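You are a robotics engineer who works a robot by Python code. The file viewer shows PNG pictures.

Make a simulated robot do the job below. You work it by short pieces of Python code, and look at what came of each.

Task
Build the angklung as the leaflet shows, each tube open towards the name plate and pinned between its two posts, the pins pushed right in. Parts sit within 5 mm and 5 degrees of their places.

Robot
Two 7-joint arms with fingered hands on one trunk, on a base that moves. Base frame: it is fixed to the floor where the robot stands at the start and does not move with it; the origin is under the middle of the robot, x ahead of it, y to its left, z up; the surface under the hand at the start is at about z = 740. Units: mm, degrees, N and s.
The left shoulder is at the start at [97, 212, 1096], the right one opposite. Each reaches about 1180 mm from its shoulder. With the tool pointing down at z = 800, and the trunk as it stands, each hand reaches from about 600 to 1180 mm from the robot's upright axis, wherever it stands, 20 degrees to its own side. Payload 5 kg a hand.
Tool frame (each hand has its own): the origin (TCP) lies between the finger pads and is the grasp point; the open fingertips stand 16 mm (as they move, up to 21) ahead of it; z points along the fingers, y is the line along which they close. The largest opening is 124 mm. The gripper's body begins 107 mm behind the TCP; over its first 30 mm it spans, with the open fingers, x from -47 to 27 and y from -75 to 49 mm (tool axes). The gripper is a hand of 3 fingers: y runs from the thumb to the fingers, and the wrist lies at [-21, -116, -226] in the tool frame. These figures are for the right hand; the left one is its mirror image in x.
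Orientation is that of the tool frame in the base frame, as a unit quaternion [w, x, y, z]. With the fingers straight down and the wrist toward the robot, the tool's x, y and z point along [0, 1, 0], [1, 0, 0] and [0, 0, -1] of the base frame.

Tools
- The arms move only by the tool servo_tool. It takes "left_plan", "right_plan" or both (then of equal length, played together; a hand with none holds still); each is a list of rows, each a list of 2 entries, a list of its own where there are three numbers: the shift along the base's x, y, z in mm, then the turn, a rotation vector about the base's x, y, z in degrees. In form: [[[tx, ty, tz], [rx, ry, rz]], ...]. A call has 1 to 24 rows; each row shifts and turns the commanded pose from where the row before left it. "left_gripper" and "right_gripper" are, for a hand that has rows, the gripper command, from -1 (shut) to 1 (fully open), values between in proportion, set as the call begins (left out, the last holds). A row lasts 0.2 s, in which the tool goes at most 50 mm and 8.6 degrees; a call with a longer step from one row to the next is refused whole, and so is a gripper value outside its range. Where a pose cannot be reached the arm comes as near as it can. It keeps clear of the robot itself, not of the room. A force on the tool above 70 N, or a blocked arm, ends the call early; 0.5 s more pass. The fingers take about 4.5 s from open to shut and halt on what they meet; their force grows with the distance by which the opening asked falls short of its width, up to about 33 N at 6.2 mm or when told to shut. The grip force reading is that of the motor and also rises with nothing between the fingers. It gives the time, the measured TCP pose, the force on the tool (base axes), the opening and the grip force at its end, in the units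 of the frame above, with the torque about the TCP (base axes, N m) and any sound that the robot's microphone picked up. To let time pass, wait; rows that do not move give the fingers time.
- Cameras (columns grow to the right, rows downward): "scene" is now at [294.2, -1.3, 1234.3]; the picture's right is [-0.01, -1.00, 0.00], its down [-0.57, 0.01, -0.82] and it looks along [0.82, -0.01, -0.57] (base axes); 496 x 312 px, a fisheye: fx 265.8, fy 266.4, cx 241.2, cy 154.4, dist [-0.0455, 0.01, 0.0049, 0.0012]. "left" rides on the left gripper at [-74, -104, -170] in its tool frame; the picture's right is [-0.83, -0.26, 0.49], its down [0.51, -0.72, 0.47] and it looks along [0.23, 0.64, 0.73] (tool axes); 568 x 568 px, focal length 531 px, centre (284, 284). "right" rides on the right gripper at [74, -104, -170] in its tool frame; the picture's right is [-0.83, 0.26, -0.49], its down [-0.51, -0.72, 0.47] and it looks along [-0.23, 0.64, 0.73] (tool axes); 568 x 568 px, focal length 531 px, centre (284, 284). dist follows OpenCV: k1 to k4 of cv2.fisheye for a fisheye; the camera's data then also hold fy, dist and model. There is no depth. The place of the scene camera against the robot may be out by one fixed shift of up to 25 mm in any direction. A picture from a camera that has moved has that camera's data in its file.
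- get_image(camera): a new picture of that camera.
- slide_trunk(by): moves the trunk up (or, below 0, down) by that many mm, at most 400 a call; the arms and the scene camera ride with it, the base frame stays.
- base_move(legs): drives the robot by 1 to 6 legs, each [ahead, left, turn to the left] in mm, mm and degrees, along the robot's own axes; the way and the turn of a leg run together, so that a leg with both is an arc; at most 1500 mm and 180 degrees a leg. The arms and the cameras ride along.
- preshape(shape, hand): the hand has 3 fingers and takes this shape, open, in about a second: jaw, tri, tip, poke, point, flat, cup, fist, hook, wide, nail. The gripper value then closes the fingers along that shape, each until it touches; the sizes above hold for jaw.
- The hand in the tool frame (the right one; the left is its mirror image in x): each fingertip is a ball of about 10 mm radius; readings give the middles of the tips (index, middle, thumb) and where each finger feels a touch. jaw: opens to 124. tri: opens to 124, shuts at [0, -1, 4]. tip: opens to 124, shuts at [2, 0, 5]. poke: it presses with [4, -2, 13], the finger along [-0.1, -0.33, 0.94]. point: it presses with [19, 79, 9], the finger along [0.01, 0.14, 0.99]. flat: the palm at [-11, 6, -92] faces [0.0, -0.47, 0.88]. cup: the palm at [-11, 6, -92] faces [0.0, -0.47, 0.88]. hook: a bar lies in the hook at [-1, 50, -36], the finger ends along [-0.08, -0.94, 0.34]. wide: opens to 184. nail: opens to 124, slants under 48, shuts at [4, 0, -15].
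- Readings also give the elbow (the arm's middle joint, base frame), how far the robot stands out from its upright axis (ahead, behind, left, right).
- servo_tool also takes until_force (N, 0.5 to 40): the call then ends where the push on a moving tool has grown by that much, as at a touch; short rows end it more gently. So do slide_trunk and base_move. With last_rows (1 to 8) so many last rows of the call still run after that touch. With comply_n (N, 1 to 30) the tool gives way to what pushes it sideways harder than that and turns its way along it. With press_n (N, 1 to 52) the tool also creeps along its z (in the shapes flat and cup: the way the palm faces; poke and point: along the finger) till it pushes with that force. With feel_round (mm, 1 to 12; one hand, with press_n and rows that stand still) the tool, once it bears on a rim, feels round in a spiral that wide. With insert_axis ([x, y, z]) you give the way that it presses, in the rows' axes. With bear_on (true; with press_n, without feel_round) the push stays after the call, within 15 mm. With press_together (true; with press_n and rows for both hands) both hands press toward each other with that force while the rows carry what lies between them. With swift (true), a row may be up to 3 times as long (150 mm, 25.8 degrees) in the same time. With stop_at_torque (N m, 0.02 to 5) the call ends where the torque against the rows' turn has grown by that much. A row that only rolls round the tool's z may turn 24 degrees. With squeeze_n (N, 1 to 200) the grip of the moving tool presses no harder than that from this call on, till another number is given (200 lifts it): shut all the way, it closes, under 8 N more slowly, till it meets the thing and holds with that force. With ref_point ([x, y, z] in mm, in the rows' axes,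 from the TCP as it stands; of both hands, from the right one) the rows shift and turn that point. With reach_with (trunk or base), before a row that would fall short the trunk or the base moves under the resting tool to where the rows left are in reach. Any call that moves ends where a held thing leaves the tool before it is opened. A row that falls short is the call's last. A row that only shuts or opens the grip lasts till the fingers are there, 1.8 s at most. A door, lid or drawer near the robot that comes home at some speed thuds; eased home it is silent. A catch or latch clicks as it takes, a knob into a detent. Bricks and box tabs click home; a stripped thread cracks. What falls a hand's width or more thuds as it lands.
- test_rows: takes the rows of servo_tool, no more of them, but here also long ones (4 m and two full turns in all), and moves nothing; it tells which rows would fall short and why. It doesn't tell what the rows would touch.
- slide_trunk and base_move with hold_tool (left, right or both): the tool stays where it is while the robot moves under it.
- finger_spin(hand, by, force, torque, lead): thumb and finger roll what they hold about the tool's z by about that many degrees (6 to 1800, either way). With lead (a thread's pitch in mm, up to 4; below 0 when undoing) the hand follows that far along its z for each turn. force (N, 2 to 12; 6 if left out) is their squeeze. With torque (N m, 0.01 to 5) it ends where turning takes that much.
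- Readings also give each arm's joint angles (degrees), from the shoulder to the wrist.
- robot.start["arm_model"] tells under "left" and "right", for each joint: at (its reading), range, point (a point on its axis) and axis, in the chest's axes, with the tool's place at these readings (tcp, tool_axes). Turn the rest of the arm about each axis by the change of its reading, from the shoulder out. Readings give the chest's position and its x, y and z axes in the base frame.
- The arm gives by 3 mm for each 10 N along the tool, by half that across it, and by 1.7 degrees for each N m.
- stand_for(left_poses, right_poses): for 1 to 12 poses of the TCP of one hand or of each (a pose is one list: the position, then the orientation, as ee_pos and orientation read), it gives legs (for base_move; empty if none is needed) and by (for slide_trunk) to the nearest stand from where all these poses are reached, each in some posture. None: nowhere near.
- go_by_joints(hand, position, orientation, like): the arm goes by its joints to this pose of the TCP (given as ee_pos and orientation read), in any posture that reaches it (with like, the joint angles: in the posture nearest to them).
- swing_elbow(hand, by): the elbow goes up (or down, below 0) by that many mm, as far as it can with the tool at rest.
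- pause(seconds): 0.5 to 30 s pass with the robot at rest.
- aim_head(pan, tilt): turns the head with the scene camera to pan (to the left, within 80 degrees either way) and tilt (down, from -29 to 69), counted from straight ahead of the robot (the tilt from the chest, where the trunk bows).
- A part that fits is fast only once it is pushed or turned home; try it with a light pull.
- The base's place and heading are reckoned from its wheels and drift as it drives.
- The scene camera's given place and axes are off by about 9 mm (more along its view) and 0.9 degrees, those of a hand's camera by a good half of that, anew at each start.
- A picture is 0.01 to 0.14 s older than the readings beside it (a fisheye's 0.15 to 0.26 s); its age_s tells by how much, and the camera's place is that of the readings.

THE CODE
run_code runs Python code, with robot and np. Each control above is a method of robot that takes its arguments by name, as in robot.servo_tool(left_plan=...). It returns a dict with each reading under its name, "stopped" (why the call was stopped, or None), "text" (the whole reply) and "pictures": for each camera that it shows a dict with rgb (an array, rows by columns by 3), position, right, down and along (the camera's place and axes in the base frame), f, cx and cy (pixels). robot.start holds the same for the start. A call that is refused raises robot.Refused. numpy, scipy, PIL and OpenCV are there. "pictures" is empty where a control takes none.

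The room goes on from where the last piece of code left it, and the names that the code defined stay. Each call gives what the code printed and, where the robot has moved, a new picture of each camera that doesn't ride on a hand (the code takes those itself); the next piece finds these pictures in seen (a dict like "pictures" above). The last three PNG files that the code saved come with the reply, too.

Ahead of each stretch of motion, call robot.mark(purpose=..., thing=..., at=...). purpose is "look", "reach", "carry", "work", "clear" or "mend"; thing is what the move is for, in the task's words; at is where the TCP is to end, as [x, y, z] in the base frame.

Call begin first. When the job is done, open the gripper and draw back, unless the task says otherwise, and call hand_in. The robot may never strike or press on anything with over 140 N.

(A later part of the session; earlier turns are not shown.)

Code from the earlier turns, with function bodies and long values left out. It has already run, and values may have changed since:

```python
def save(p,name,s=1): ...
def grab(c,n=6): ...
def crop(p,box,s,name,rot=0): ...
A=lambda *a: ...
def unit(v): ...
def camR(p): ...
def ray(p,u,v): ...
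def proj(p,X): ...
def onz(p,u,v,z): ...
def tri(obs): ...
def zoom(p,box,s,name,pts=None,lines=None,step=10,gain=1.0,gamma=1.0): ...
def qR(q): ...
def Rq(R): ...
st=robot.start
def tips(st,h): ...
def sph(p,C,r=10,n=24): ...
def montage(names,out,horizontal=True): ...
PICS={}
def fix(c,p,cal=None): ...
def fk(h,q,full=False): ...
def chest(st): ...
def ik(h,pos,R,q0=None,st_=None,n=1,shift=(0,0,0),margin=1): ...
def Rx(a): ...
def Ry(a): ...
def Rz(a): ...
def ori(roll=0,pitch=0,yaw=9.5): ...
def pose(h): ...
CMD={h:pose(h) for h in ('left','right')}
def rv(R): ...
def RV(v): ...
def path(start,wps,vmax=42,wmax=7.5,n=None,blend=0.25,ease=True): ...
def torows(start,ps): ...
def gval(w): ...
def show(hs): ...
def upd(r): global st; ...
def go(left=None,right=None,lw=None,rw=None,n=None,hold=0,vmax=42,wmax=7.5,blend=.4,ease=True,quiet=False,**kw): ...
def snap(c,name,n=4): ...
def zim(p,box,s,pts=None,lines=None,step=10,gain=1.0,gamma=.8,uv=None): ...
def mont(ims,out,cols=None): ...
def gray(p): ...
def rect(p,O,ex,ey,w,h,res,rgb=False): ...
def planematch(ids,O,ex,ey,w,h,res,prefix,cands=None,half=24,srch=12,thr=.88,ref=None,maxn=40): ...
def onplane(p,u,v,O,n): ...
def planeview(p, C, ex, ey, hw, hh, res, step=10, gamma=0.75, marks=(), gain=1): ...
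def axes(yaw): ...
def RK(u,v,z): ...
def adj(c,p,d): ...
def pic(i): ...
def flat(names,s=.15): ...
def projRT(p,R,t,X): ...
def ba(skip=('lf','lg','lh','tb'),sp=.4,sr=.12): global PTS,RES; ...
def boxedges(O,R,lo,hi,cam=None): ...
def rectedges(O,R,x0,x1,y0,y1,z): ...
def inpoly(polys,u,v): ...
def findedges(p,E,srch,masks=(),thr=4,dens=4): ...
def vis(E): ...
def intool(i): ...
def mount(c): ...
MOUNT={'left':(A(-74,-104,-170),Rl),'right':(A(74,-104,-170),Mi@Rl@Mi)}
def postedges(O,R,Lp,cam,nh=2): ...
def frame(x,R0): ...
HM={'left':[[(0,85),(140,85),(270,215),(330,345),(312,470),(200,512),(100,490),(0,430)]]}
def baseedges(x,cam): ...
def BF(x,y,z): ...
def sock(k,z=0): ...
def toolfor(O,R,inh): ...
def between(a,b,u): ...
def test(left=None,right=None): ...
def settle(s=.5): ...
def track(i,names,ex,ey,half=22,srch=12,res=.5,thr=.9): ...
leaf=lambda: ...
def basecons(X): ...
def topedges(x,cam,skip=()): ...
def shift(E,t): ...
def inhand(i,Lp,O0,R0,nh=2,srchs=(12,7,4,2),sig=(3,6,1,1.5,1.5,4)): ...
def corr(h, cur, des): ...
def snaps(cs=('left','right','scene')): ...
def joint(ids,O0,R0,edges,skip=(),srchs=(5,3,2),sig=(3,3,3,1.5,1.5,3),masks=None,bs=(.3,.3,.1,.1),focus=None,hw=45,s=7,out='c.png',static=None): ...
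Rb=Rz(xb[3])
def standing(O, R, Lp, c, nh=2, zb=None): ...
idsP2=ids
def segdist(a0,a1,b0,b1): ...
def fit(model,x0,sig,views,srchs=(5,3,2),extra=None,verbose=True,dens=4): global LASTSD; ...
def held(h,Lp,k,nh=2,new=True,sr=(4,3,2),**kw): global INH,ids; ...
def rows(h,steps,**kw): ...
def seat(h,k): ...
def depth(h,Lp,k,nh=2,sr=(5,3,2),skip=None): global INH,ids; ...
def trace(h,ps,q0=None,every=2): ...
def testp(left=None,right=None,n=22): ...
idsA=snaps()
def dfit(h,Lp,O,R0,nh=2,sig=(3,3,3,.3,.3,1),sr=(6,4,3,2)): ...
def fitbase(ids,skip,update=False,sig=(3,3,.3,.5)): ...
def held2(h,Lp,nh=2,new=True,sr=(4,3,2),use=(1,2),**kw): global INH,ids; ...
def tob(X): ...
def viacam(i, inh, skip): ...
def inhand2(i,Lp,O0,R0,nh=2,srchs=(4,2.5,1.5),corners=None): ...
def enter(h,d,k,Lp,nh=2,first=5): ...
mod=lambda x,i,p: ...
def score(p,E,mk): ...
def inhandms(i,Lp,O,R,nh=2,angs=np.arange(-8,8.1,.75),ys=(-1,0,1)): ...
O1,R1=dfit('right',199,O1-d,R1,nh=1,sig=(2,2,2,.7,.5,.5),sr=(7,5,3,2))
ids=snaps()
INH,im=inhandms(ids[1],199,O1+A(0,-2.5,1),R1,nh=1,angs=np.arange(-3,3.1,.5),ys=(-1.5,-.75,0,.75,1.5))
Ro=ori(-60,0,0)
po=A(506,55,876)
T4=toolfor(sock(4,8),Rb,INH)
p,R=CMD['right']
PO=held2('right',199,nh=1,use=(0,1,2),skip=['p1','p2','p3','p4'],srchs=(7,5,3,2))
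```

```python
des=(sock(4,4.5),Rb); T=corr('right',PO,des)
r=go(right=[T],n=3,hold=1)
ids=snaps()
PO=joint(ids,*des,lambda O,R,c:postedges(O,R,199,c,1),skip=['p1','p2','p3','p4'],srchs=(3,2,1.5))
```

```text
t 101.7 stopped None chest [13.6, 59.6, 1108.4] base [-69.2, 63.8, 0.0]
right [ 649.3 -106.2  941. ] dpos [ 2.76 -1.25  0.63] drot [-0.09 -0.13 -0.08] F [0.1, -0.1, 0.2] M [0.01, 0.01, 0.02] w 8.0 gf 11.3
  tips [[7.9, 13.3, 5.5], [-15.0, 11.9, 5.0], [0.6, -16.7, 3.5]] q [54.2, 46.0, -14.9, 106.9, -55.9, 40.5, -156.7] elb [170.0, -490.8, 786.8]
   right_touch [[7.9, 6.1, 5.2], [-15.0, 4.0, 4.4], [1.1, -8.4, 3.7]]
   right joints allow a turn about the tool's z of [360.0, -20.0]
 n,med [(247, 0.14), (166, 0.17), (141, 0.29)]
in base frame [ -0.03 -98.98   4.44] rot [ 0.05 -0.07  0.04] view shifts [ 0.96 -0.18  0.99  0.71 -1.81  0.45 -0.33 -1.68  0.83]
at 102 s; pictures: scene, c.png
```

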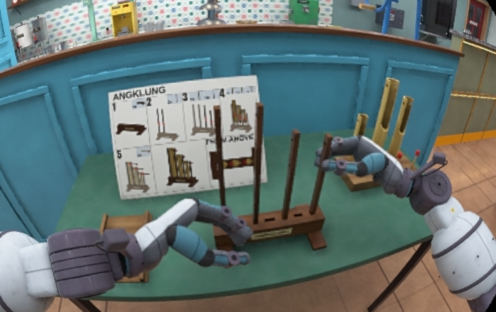

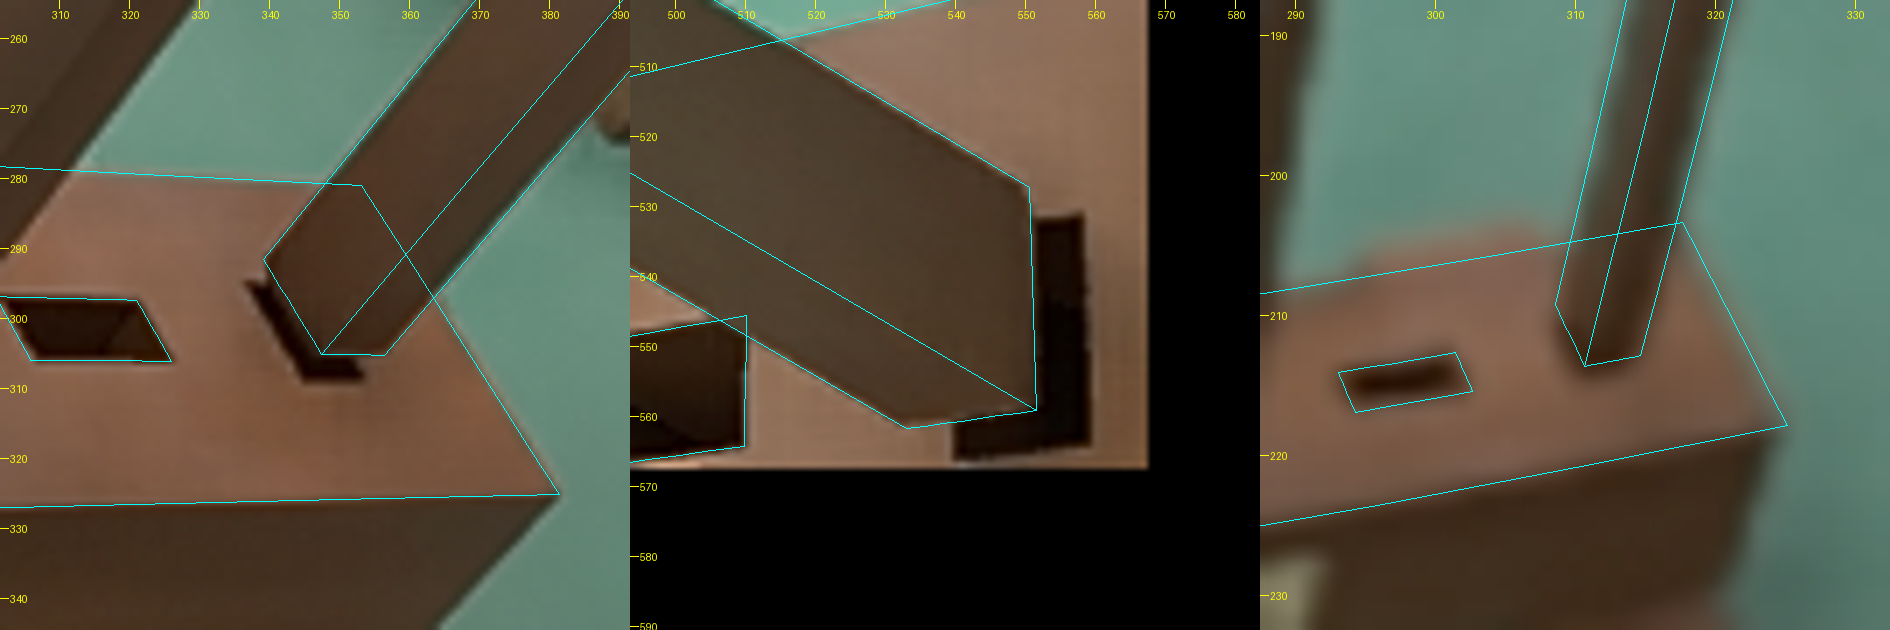

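```python
ok=enter('right',(-.15,0),4,199)
PO=depth('right',199,4,nh=1,skip=['p1','p2','p3','p4'])
```

```text
t 103.5 stopped stopped in row 6 (right hand): the force on the tool changed by as much as was asked; the commanded pose now lies on the row's line, as far along as the tool got chest [13.5, 59.8, 1108.4] base [-69.1, 63.8, 0.0]
right [ 649.1 -104.1  938. ] dpos [2.71 0.88 6.13] drot [ 0.01 -0.   -0.08] F [-0.2, 0.2, 1.7] M [0.02, 0.0, -0.01] w 8.6 gf 10.3
  tips [[7.9, 13.3, 5.5], [-15.5, 11.8, 3.9], [1.5, -17.5, 2.7]] q [54.0, 45.8, -14.9, 106.8, -56.0, 40.5, -156.8] elb [169.7, -488.8, 788.0]
   right_touch [[8.1, 4.7, 4.6], [-15.6, 3.9, 4.3], [0.5, -9.4, 3.8]]
   right joints allow a turn about the tool's z of [360.0, -20.0]
   stopped in row 6 (right hand) the force on the tool changed by as much as was asked; the commanded pose now lies on the row's line, as far along as the tool got
fit [-139.65  -10.82   -0.48   -0.86   -0.99    0.16] 
 sd [0.06 0.11 0.16 0.55 0.18 0.11]
 n,med [(109, 0.14)]
 n,med [(245, 0.11), (133, 0.16), (129, 0.26)]
in base frame [  0.16 -97.81   2.81] rot [-0.12 -0.28 -0.66] view shifts [ 1.51 -1.34  0.24  0.29 -1.56  0.38  0.01 -1.19  0.45]
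at 103 s; pictures: scene, c.png
```

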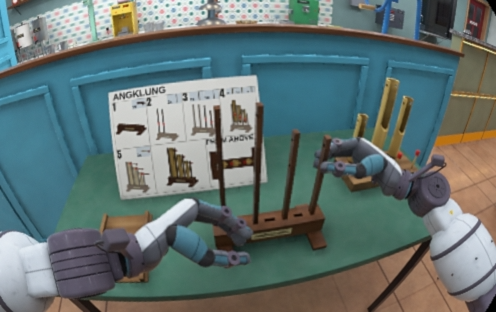

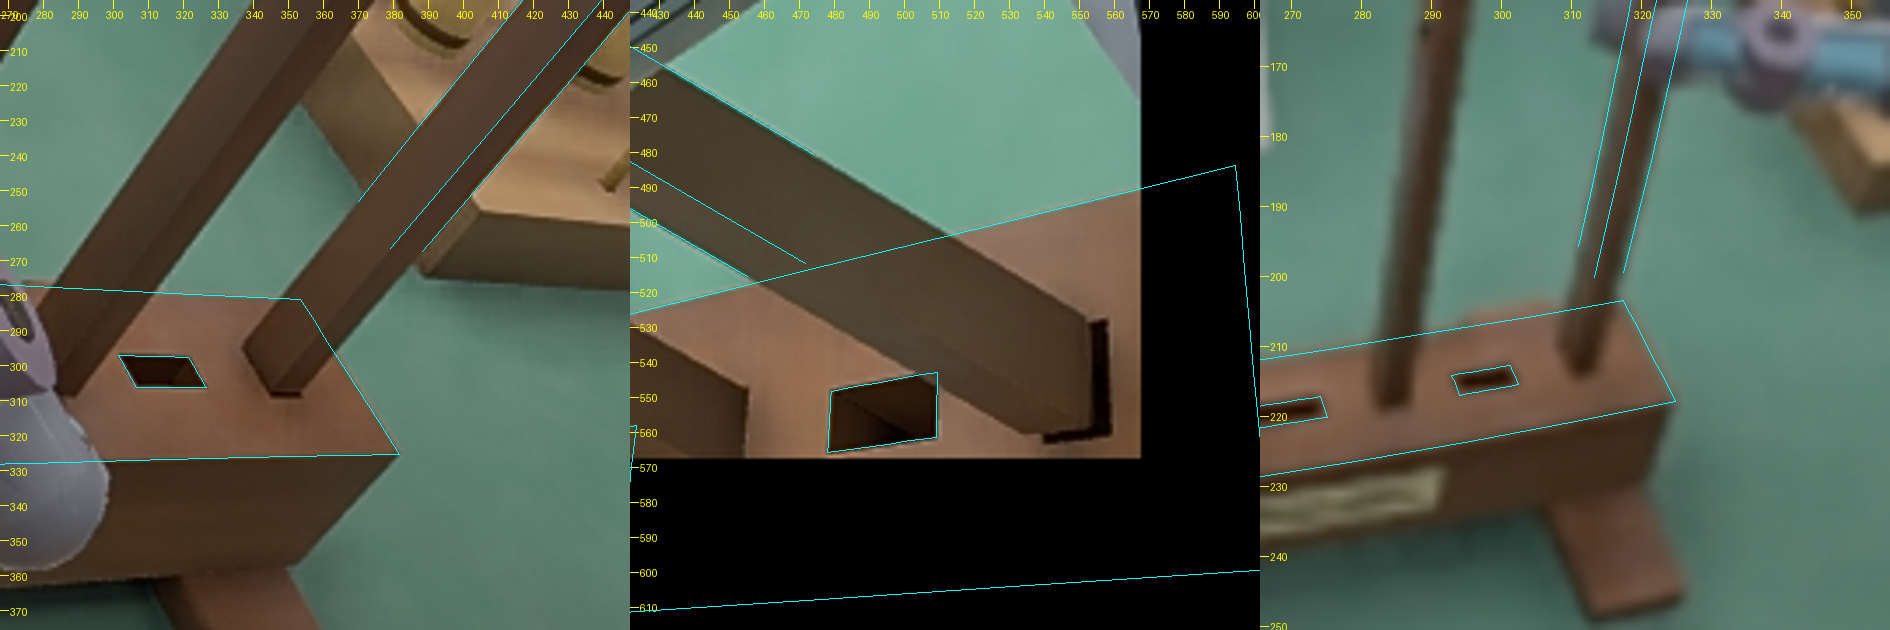

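```python
r=rows('right',[Rb@A(0,-1.5,1.5),A(0,0,0)])
ids=snaps()
def footless(O,R,Lp,c,nh):
    out=[]
    for a,b,v in postedges(O,R,Lp,c,nh):
        if (a-O)@R[:,2]<1 and (b-O)@R[:,2]<1: out.append((a,b,False))
        elif (a-O)@R[:,2]<1: out.append((a+R[:,2]*5,b,v))
        else: out.append((a,b,v))
    return out
PO=joint(ids,sock(4,3),Rb,lambda O,R,c:footless(O,R,199,c,1),skip=['p1','p2','p3','p4'],srchs=(5,3,2,1.5))
```

```text
t 104.0 stopped None chest [13.6, 59.6, 1108.4] base [-69.1, 63.8, 0.0]
right [ 648.1 -107.2  937.6] dpos [-1.25 -1.62 -1.9 ] drot [ 0.01 -0.   -0.08] F [-0.4, 0.0, -0.3] M [0.0, 0.0, -0.05] w 8.6 gf 11.2
  tips [[7.6, 11.6, 5.5], [-15.5, 11.8, 3.9], [1.5, -17.5, 2.7]] q [54.0, 45.9, -14.7, 106.8, -55.9, 40.6, -156.8] elb [165.9, -488.9, 784.7]
   right_touch [[7.5, 4.6, 5.7], [-15.8, 4.6, 4.7], [-0.6, -8.3, 3.4]]
   right joints allow a turn about the tool's z of [360.0, -20.0]
 n,med [(244, 0.13), (127, 0.27), (140, 0.32)]
in base frame [ -4.33 -97.09   3.33] rot [ 0.36  0.99 -0.73] view shifts [ 1.73 -1.96 -0.09  1.77 -1.71  1.36  0.15 -0.79  0.05]
at 104 s; pictures: scene, c.png
```

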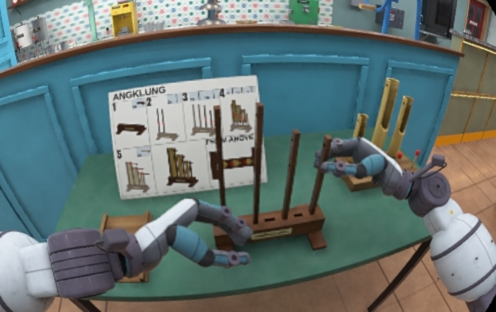

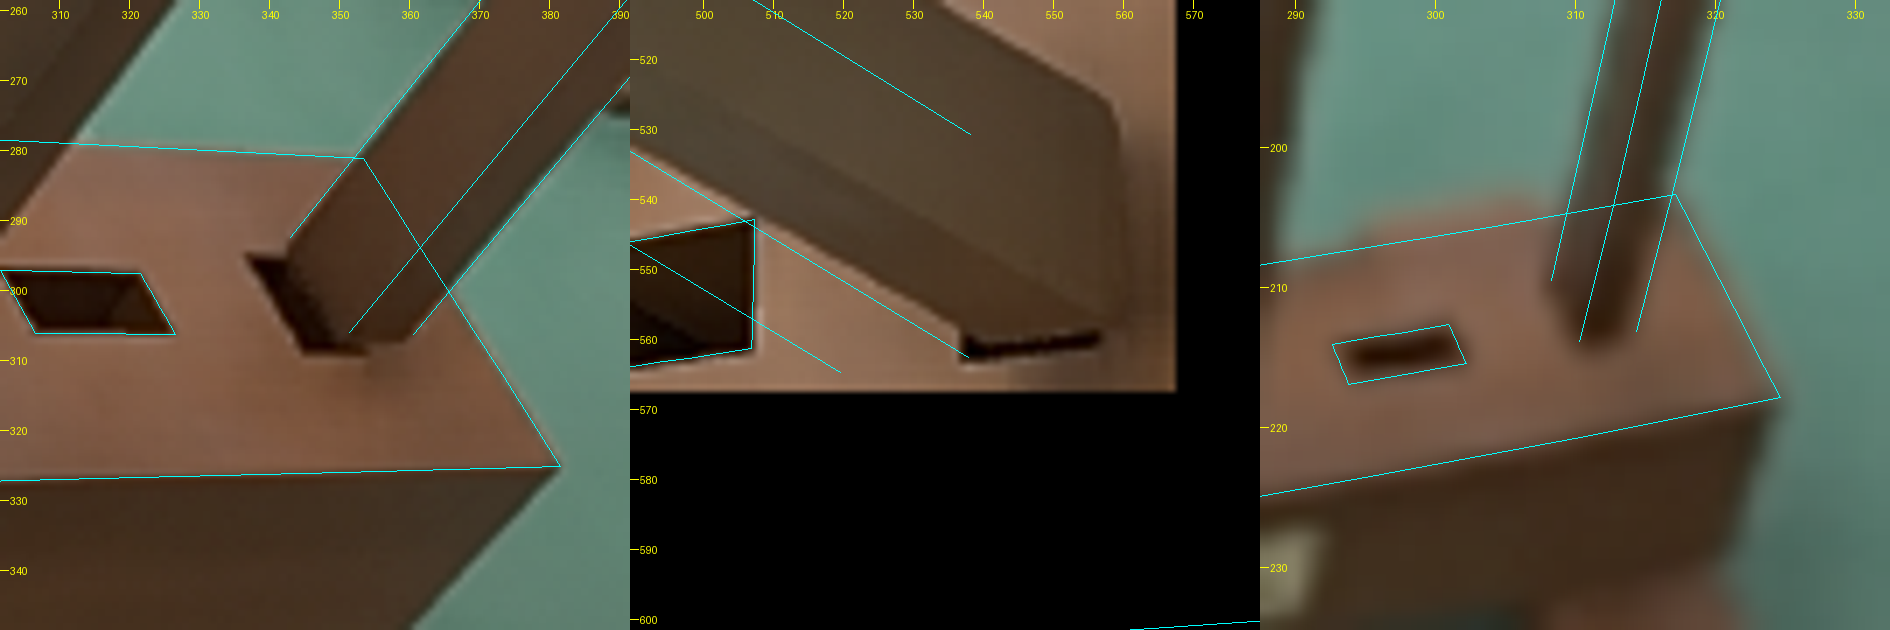

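```python
PO=joint(ids,BF(-.5,-102.5,2.5),Rb@Rx(-.8),lambda O,R,c:postedges(O,R,199,c,1),skip=['p1','p2','p3','p4'],srchs=(5,3,2,1.5),out='a.png')
d=tob(sock(4))-tob(PO[0]); print(d)
if 2<d[1]<5 and abs(d[0])<2:
    dz=d[2]+2.0
    r=rows('right',[Rb@A(d[0]*.6,d[1]*.6,min(dz,0)*.5),Rb@A(d[0]*.4,d[1]*.3,min(dz,0)*.5-.3),A(0,0,-.4)])
    ids=snaps()
    PO=joint(ids,sock(4,1.5),Rb@Rx(-.8),lambda O,R,c:footless(O,R,199,c,1),skip=['p1','p2','p3','p4'],srchs=(5,3,2,1.5))
```

```text
n,med [(245, 0.1), (154, 0.13), (136, 0.47)]
in base frame [  -0.44 -102.76    3.26] rot [-1.46 -0.21 -0.7 ] view shifts [ 1.29 -1.74  0.31  1.84 -1.85  1.37  0.39 -0.03 -0.18]
[ 0.44  3.72 -3.26]
t 104.8 stopped None chest [13.4, 59.7, 1108.5] base [-69.1, 63.8, 0.0]
right [ 648.4 -103.6  939. ] dpos [-0.83 -1.4   1.46] drot [ 0.01 -0.   -0.08] F [0.1, 0.6, 2.1] M [0.01, -0.03, 0.02] w 8.6 gf 11.3
  tips [[8.0, 13.0, 4.4], [-15.5, 11.8, 3.9], [1.5, -17.5, 2.7]] q [54.0, 45.7, -15.0, 106.9, -56.2, 40.4, -156.8] elb [167.6, -488.3, 785.2]
   right_touch [[8.2, 5.0, 5.1], [-16.3, 4.9, 3.9], [-0.5, -8.8, 4.9]]
   right joints allow a turn about the tool's z of [360.0, -20.0]
 n,med [(242, 0.1), (148, 0.12), (131, 0.28)]
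in base frame [  -0.38 -101.81    2.58] rot [-2.23 -0.13 -0.71] view shifts [ 1.28 -1.39  0.38  1.73 -0.13  0.34 -0.1  -1.26  0.33]
at 105 s; pictures: scene, a.png, c.png
```

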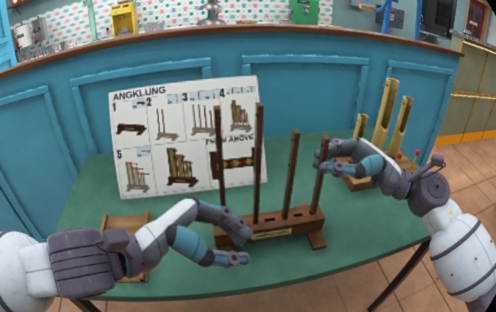

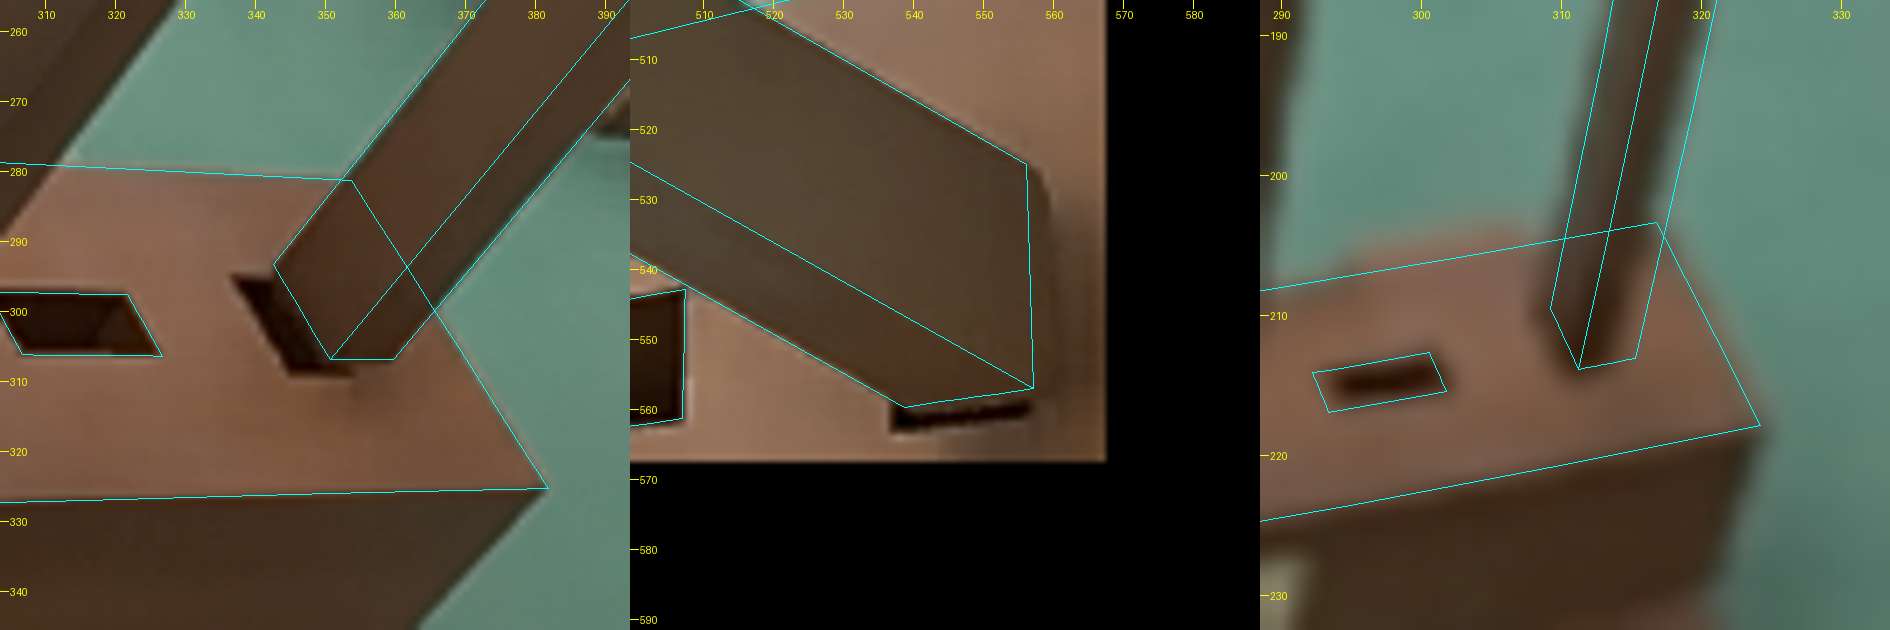

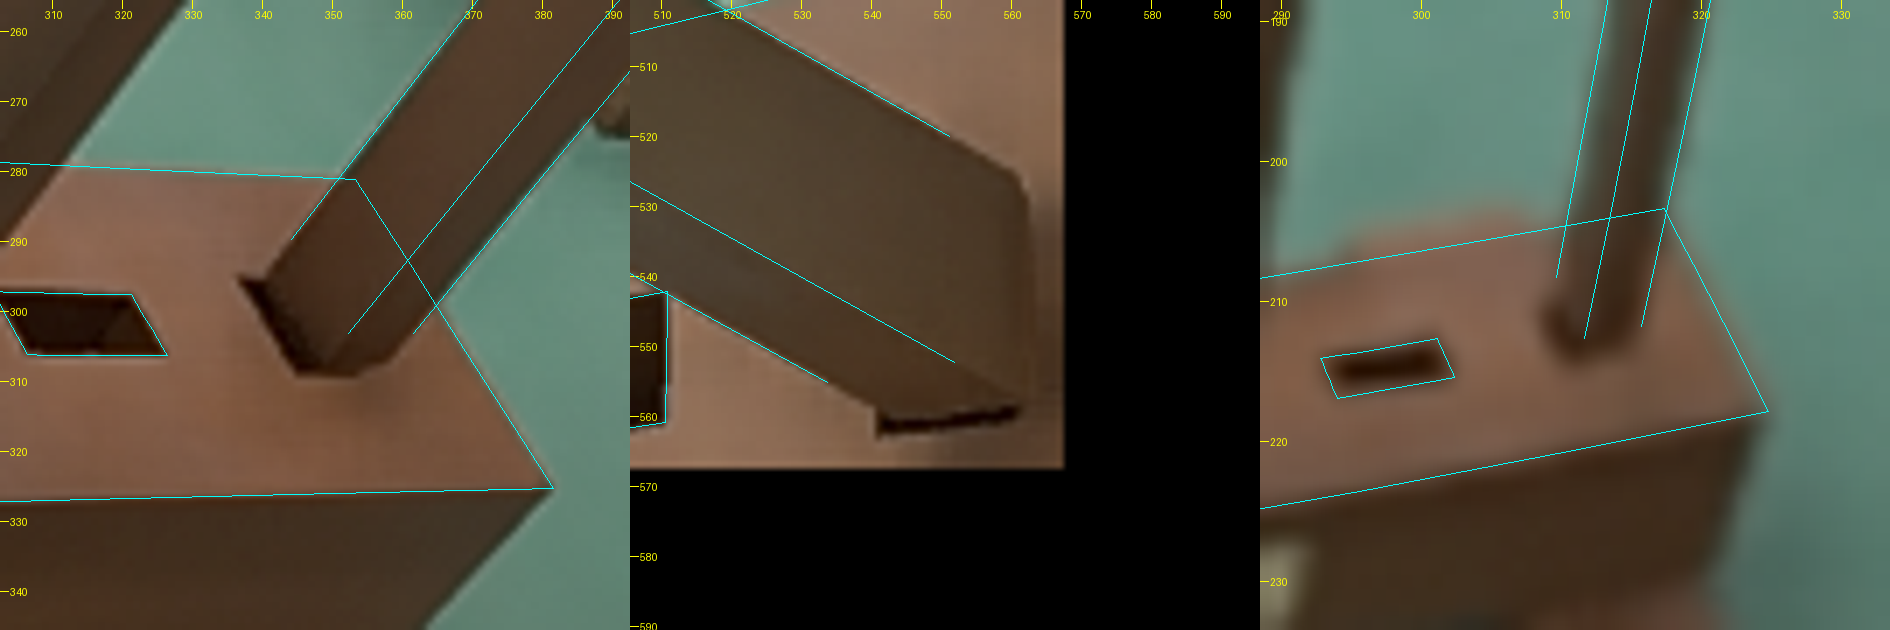

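```python
p,R=CMD['right']; T=corr('right',PO,(sock(4,4.8),Rb))
robot.mark(purpose='mend',thing='short post',at=T[0].tolist())
ps=[(p+A(0,0,4),R),(T[0]+A(0,0,4),T[1]),(T[0]+A(0,0,3.5),T[1]),(T[0]+A(0,0,1.5),T[1]),T,T]
r=upd(robot.servo_tool(right_plan=torows(CMD['right'],ps))); CMD['right']=T; show(['right'])
ids=snaps()
PO=joint(ids,sock(4,4),Rb,lambda O,R,c:postedges(O,R,199,c,1),skip=['p1','p2','p3','p4'],srchs=(5,3,2,1.5))
```

```text
t 106.1 stopped None chest [13.7, 59.7, 1108.4] base [-69.1, 63.8, 0.0]
right [ 647.6 -104.5  938.4] dpos [-2.82  0.24 -1.23] drot [-0.17 -0.56  0.36] F [-0.3, -0.8, 0.3] M [-0.01, 0.0, -0.02] w 8.6 gf 10.9
  tips [[7.4, 11.6, 5.0], [-15.5, 11.8, 3.9], [1.5, -17.5, 2.7]] q [53.6, 44.2, -13.8, 105.8, -54.3, 42.2, -158.2] elb [169.9, -477.3, 776.4]
   right_touch [[7.2, 4.4, 5.7], [-16.3, 3.9, 3.7], [0.1, -9.1, 3.5]]
   right joints allow a turn about the tool's z of [360.0, -20.0]
 n,med [(248, 0.13), (161, 0.18), (142, 0.27)]
in base frame [ -0.34 -98.79   2.49] rot [ 0.28 -0.47  0.18] view shifts [ 0.71 -0.17  1.08  0.63 -2.06  1.77  0.12 -1.07  0.21]
at 106 s; pictures: scene, c.png
```

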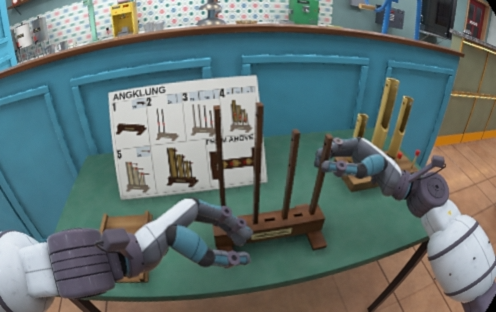

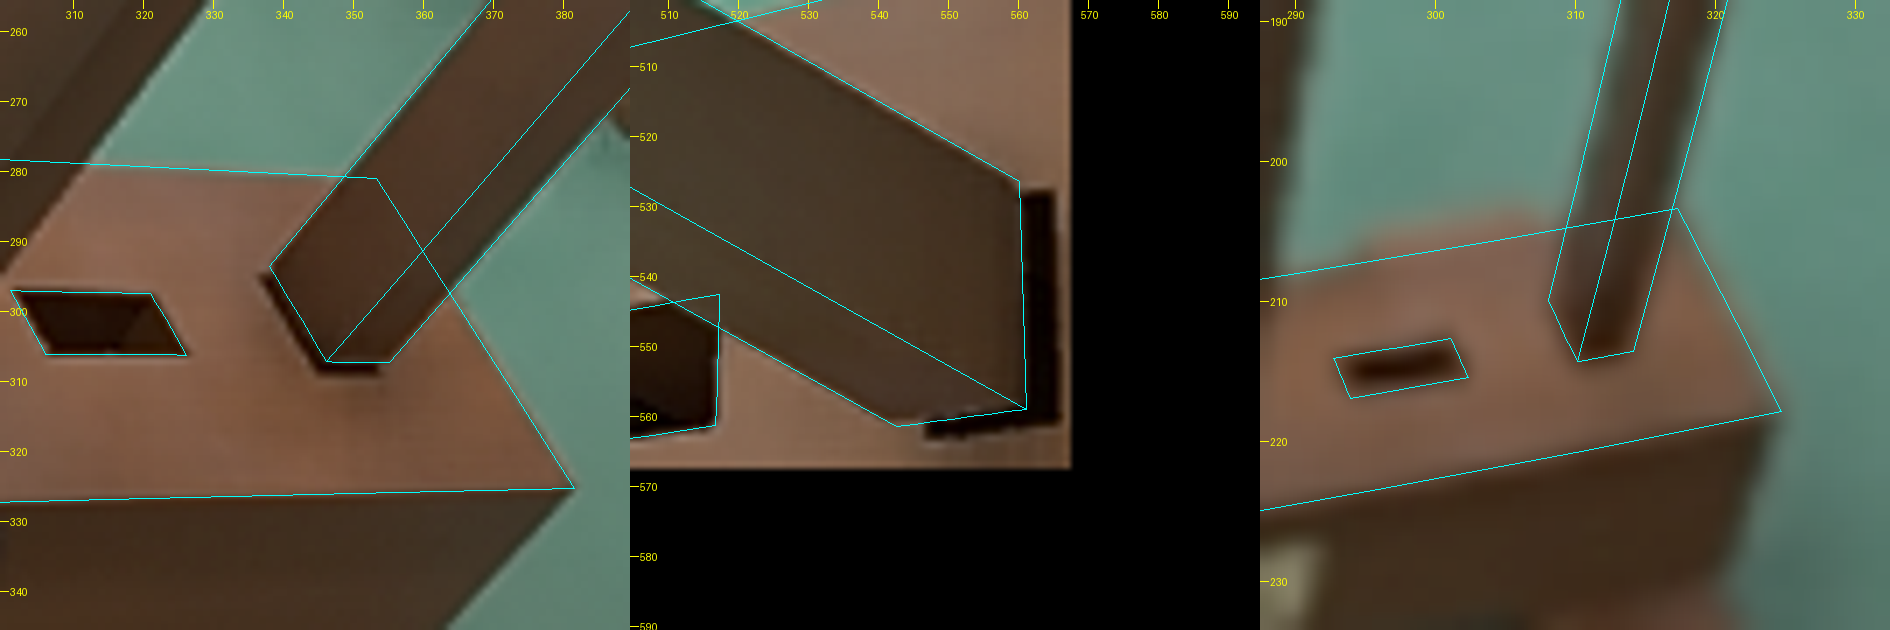

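```python
ok=enter('right',(0,-.1),4,199)
PO=depth('right',199,4,nh=1,sr=(9,6,3,2),skip=['p1','p2','p3','p4'])
```

```text
t 107.9 stopped None chest [13.6, 59.6, 1108.4] base [-69.2, 63.8, 0.0]
right [ 648.4 -105.3  931.3] dpos [-2.04 -0.46  0.17] drot [-0.11  0.03  0.26] F [-0.1, 0.1, -0.1] M [0.01, -0.02, -0.01] w 8.6 gf 11.0
  tips [[7.4, 11.6, 5.0], [-15.5, 11.8, 3.9], [-0.3, -16.8, 3.0]] q [53.2, 43.9, -13.9, 105.4, -54.3, 42.4, -158.5] elb [165.3, -476.1, 774.3]
   right_touch [[7.8, 5.1, 4.9], [-16.1, 3.5, 4.5], [0.1, -8.8, 4.2]]
   right joints allow a turn about the tool's z of [360.0, -20.0]
t 110.6 stopped stopped in row 11 (right hand): the force on the tool changed by as much as was asked; the commanded pose now lies on the row's line, as far along as the tool got chest [13.4, 59.7, 1108.4] base [-69.2, 63.8, 0.0]
right [ 648.4 -107.   899.9] dpos [-2.04 -2.16  8.77] drot [-0.11  0.03  0.26] F [0.2, -0.3, 1.4] M [0.01, 0.03, -0.01] w 6.1 gf 10.9
  tips [[8.9, 13.5, 5.2], [-14.3, 12.2, 5.3], [-0.2, -17.0, 4.4]] q [51.2, 42.0, -13.2, 103.5, -54.1, 44.0, -161.9] elb [161.1, -467.2, 758.0]
   right_touch [[9.7, 5.2, 5.5], [-15.1, 4.1, 4.6], [0.9, -8.9, 4.1]]
   right joints allow a turn about the tool's z of [360.0, -10.0]
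   stopped in row 11 (right hand) the force on the tool changed by as much as was asked; the commanded pose now lies on the row's line, as far along as the tool got
fit [-139.2    -7.4    -0.73    0.01   -0.62   -1.24] 
 sd [0.09 0.52 0.89 0.63 0.38 0.23]
 n,med [(69, 0.16)]
 n,med [(221, 0.13), (170, 0.14), (126, 0.28)]
in base frame [  0.14 -98.62 -35.76] rot [ 0.18 -0.52  0.17] view shifts [ 0.68 -0.73  1.04  2.3  -0.16  0.26 -0.11 -1.32  0.52]
at 111 s; pictures: scene, c.png
```

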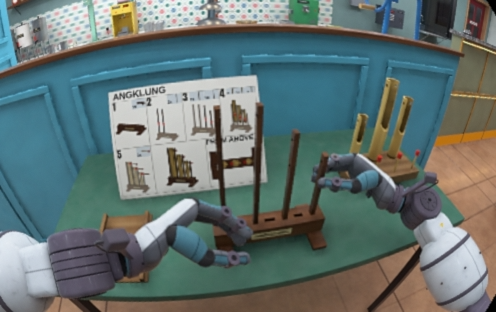

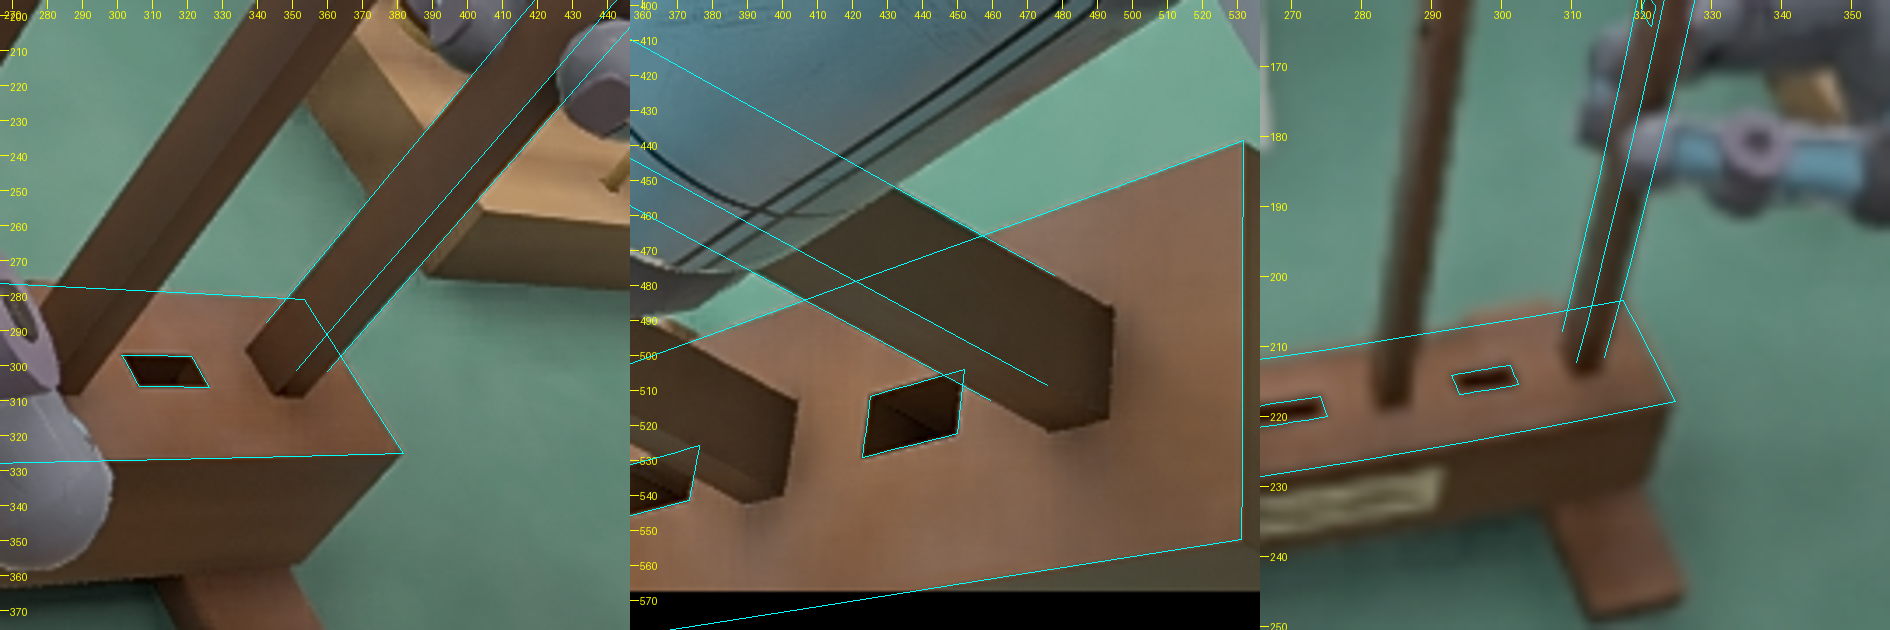

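```python
def tubeedges(O,R,T,cam,bottom=True,zmin=3):
    r,t,H,hc,ph,hh,hs=T; ri=r-t; c=R.T@(cam-O); ph=np.radians(ph); S=[]
    P_=lambda rad,a,z:(-rad*np.cos(a),rad*np.sin(a),z)   # a=0 is the open side (-x), a=90 deg is +y
    a0=np.arctan2(c[1],-c[0]); da=np.arccos(min(r/np.hypot(c[0],c[1]),1)); ok=[]
    for a in (a0+da,a0-da):
        a=(a+np.pi)%(2*np.pi)-np.pi
        S.append((P_(r,a,zmin),P_(r,a,hc))); ok.append(True); S.append((P_(r,a,hc),P_(r,a,H))); ok.append(abs(a)>ph)
    def arc(rad,b0,b1,z,n):
        b=np.linspace(b0,b1,n+1); k=1+(b[1]-b[0])**2/12
        for u,v in zip(b[:-1],b[1:]): S.append((P_(rad*k,u,z),P_(rad*k,v,z))); ok.append(True)
    for rad in (r,ri):
        arc(rad,ph,2*np.pi-ph,H,12); arc(rad,-ph,ph,hc,6)
        for s in (-1,1):
            zz=np.linspace(hc,H,5)
            for u,v in zip(zz[:-1],zz[1:]): S.append((P_(rad,s*ph,u),P_(rad,s*ph,v))); ok.append(True)
            y=s*np.sqrt(rad**2-hs**2); q=[(-hs,y,H-hh-hs),(hs,y,H-hh-hs),(hs,y,H-hh+hs),(-hs,y,H-hh+hs)]
            for i in range(4): S.append((q[i],q[(i+1)%4])); ok.append(True)
    n0=len(S); arc(r,0,2*np.pi,0,18)
    if not bottom: ok[n0:]=[False]*18
    S=np.array(S,float); m=S.mean(1); d=c-m; d/=np.linalg.norm(d,axis=1)[:,None]
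    Q=m[:,None]+d[:,None]*np.arange(.7,75,.7)[None,:,None]; rr=np.hypot(Q[...,0],Q[...,1]); aa=np.abs(np.arctan2(Q[...,1],-Q[...,0])); z=Q[...,2]
    sol=(rr<r-.25)&(rr>ri+.25)&(z>0.1)&(z<H-.2)&((z<hc-.2)|(aa>ph+.015))&~((np.abs(Q[...,0])<hs+.2)&(np.abs(z-H+hh)<hs+.2))
    v=~sol.any(1)&np.array(ok); W=S@R.T+O
    return [(w[0],w[1],b) for w,b in zip(W,v)]
cand=[i for i in PICS if PICS[i][0]!='scene' and all(0<q<568 for q in proj(pic(i),A(880,-360,900))) and (A(880,-360,900)-pic(i)['position'])@pic(i)['along']>0]; print(cand)
use=['R0','L5','L11',idsP2[0],idsA[0],'L38']
mont([zim(pic(i),(0,0,568,568),1.1,step=40) for i in use if i in PICS],'a.png',3)
```

```text
['R0', 'L5', 'L6', 'L7', 'L8', 'L9', 'L10', 'L11', 'L12', 'L13', 'L14', 'L15', 'L18', 'L19', 'L20', 'L21', 'L22', 'L23', 'L24', 'L25', 'L42', 'L45', 'L46', 'L47', 'L48', 'L49', 'L50', 'L51', 'L52']
at 111 s; pictures: a.png
```

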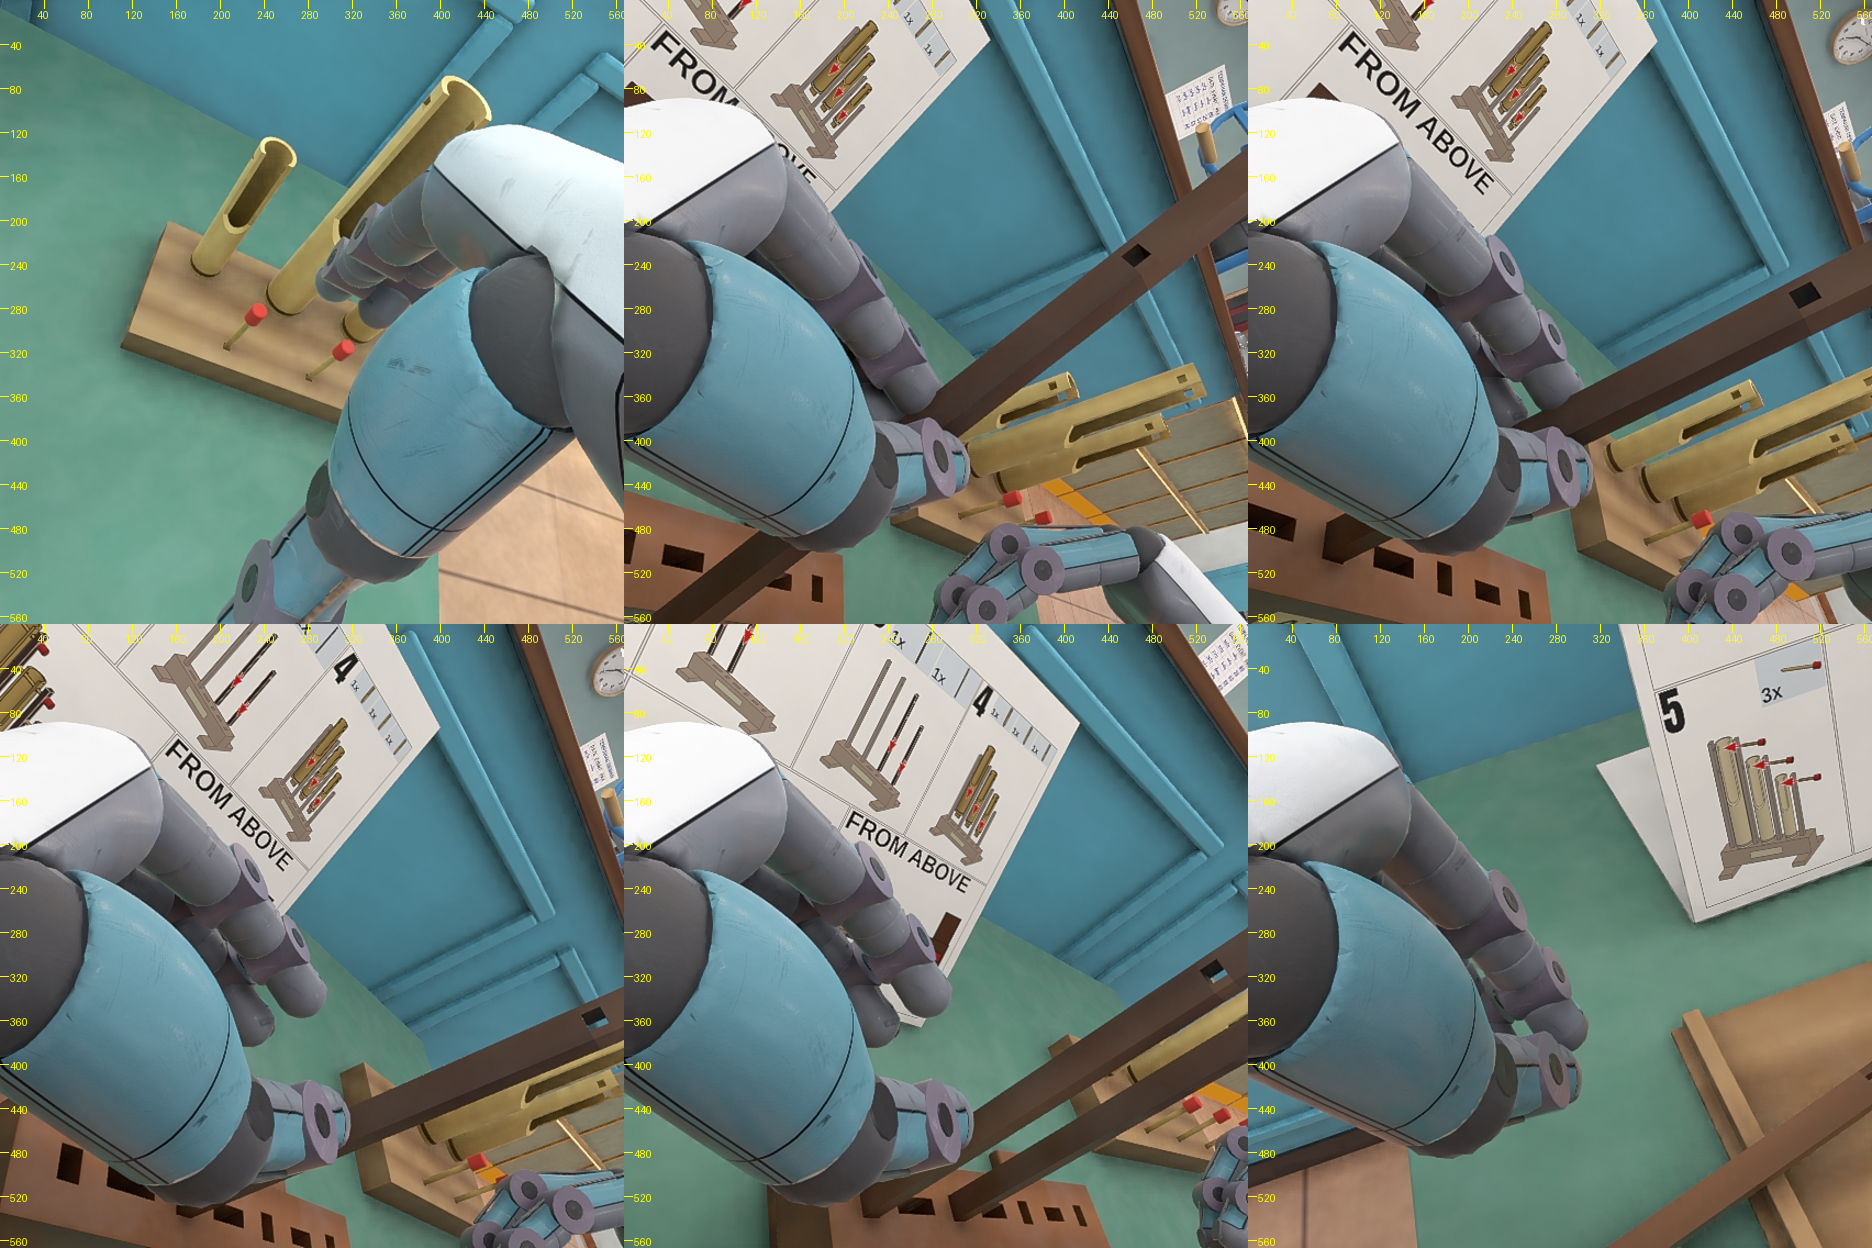

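```python
init={'long':([878.5,-365.5,769.5,10.5],[20,2.7,272.5,133,58,15,4]),'mid':([893.5,-450,769.5,10.5],[17.5,2.7,217.5,108,58,15,4]),'short':([863.5,-282,769.5,10.5],[15,2.7,162.5,82,58,15,4])}
R0mask=[[(287,250),(315,213),(345,185),(395,145),(430,115),(568,115),(568,568),(200,568),(305,400),(330,310),(325,280)]]
TU={}; ims=[]
for k,(x0,T0) in init.items():
    V=[(pic('R0'),R0mask,.7),(pic('L5'),HM['left'],.7),(pic('L11'),HM['left'],.7),(pic('S0'),[],.7)]
    mod=lambda x,i,p: tubeedges(x[:3]+x[11+3*i:14+3*i],Rz(x[3]),x[4:11],p['position'])
    x=fit(mod,x0+T0+[0]*12,[3,3,1,4,1,.5,3,6,5,1,.5]+[.8]*12,V,(5,3,2,1.5),verbose=False); print(k,x[:11],x[11:])
    TU[k]=(x[:3].copy(),x[3],x[4:11].copy())
    for i in (0,1):
        p=V[i][0]; u,v=proj(p,x[:3]+A(0,0,x[6]/2)); ims.append(zim(p,(u-130,v-130,u+130,v+130),2.4,step=40,lines=vis(mod(x,i,p))))
mont([ims[i] for i in (0,2,4,1,3,5)],'a.png',3)
```

```text
n,med [(162, 0.4), (222, 0.15), (202, 0.09), (81, 0.32)]
long [ 881.95 -369.48  772.62   14.7    20.62    0.63  269.93  124.66   64.53   16.33    4.19] [ 0.3  -0.11 -0.58 -0.4  -0.24  1.16 -0.06 -0.68  1.42  0.41  0.73 -0.  ]
 n,med [(10, 0.2), (156, 0.28), (143, 0.16), (53, 0.21)]
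mid [ 897.9  -454.65  772.67   15.39   18.96    0.73  214.47  100.36   58.39   16.1     4.08] [ 0.08  0.17 -0.02 -0.04 -0.28  0.78 -0.01 -0.48  1.27  0.29  0.26 -0.  ]
 n,med [(156, 0.45), (93, 0.37), (151, 0.23), (40, 0.28)]
short [ 865.47 -283.26  770.54    9.49   14.53    1.95  161.59   84.42   45.09   15.71    4.34] [-0.44 -0.34 -0.53  0.4  -0.04  0.53 -0.01 -0.14  0.67  0.19  0.42 -0.  ]
at 111 s; pictures: a.png
```

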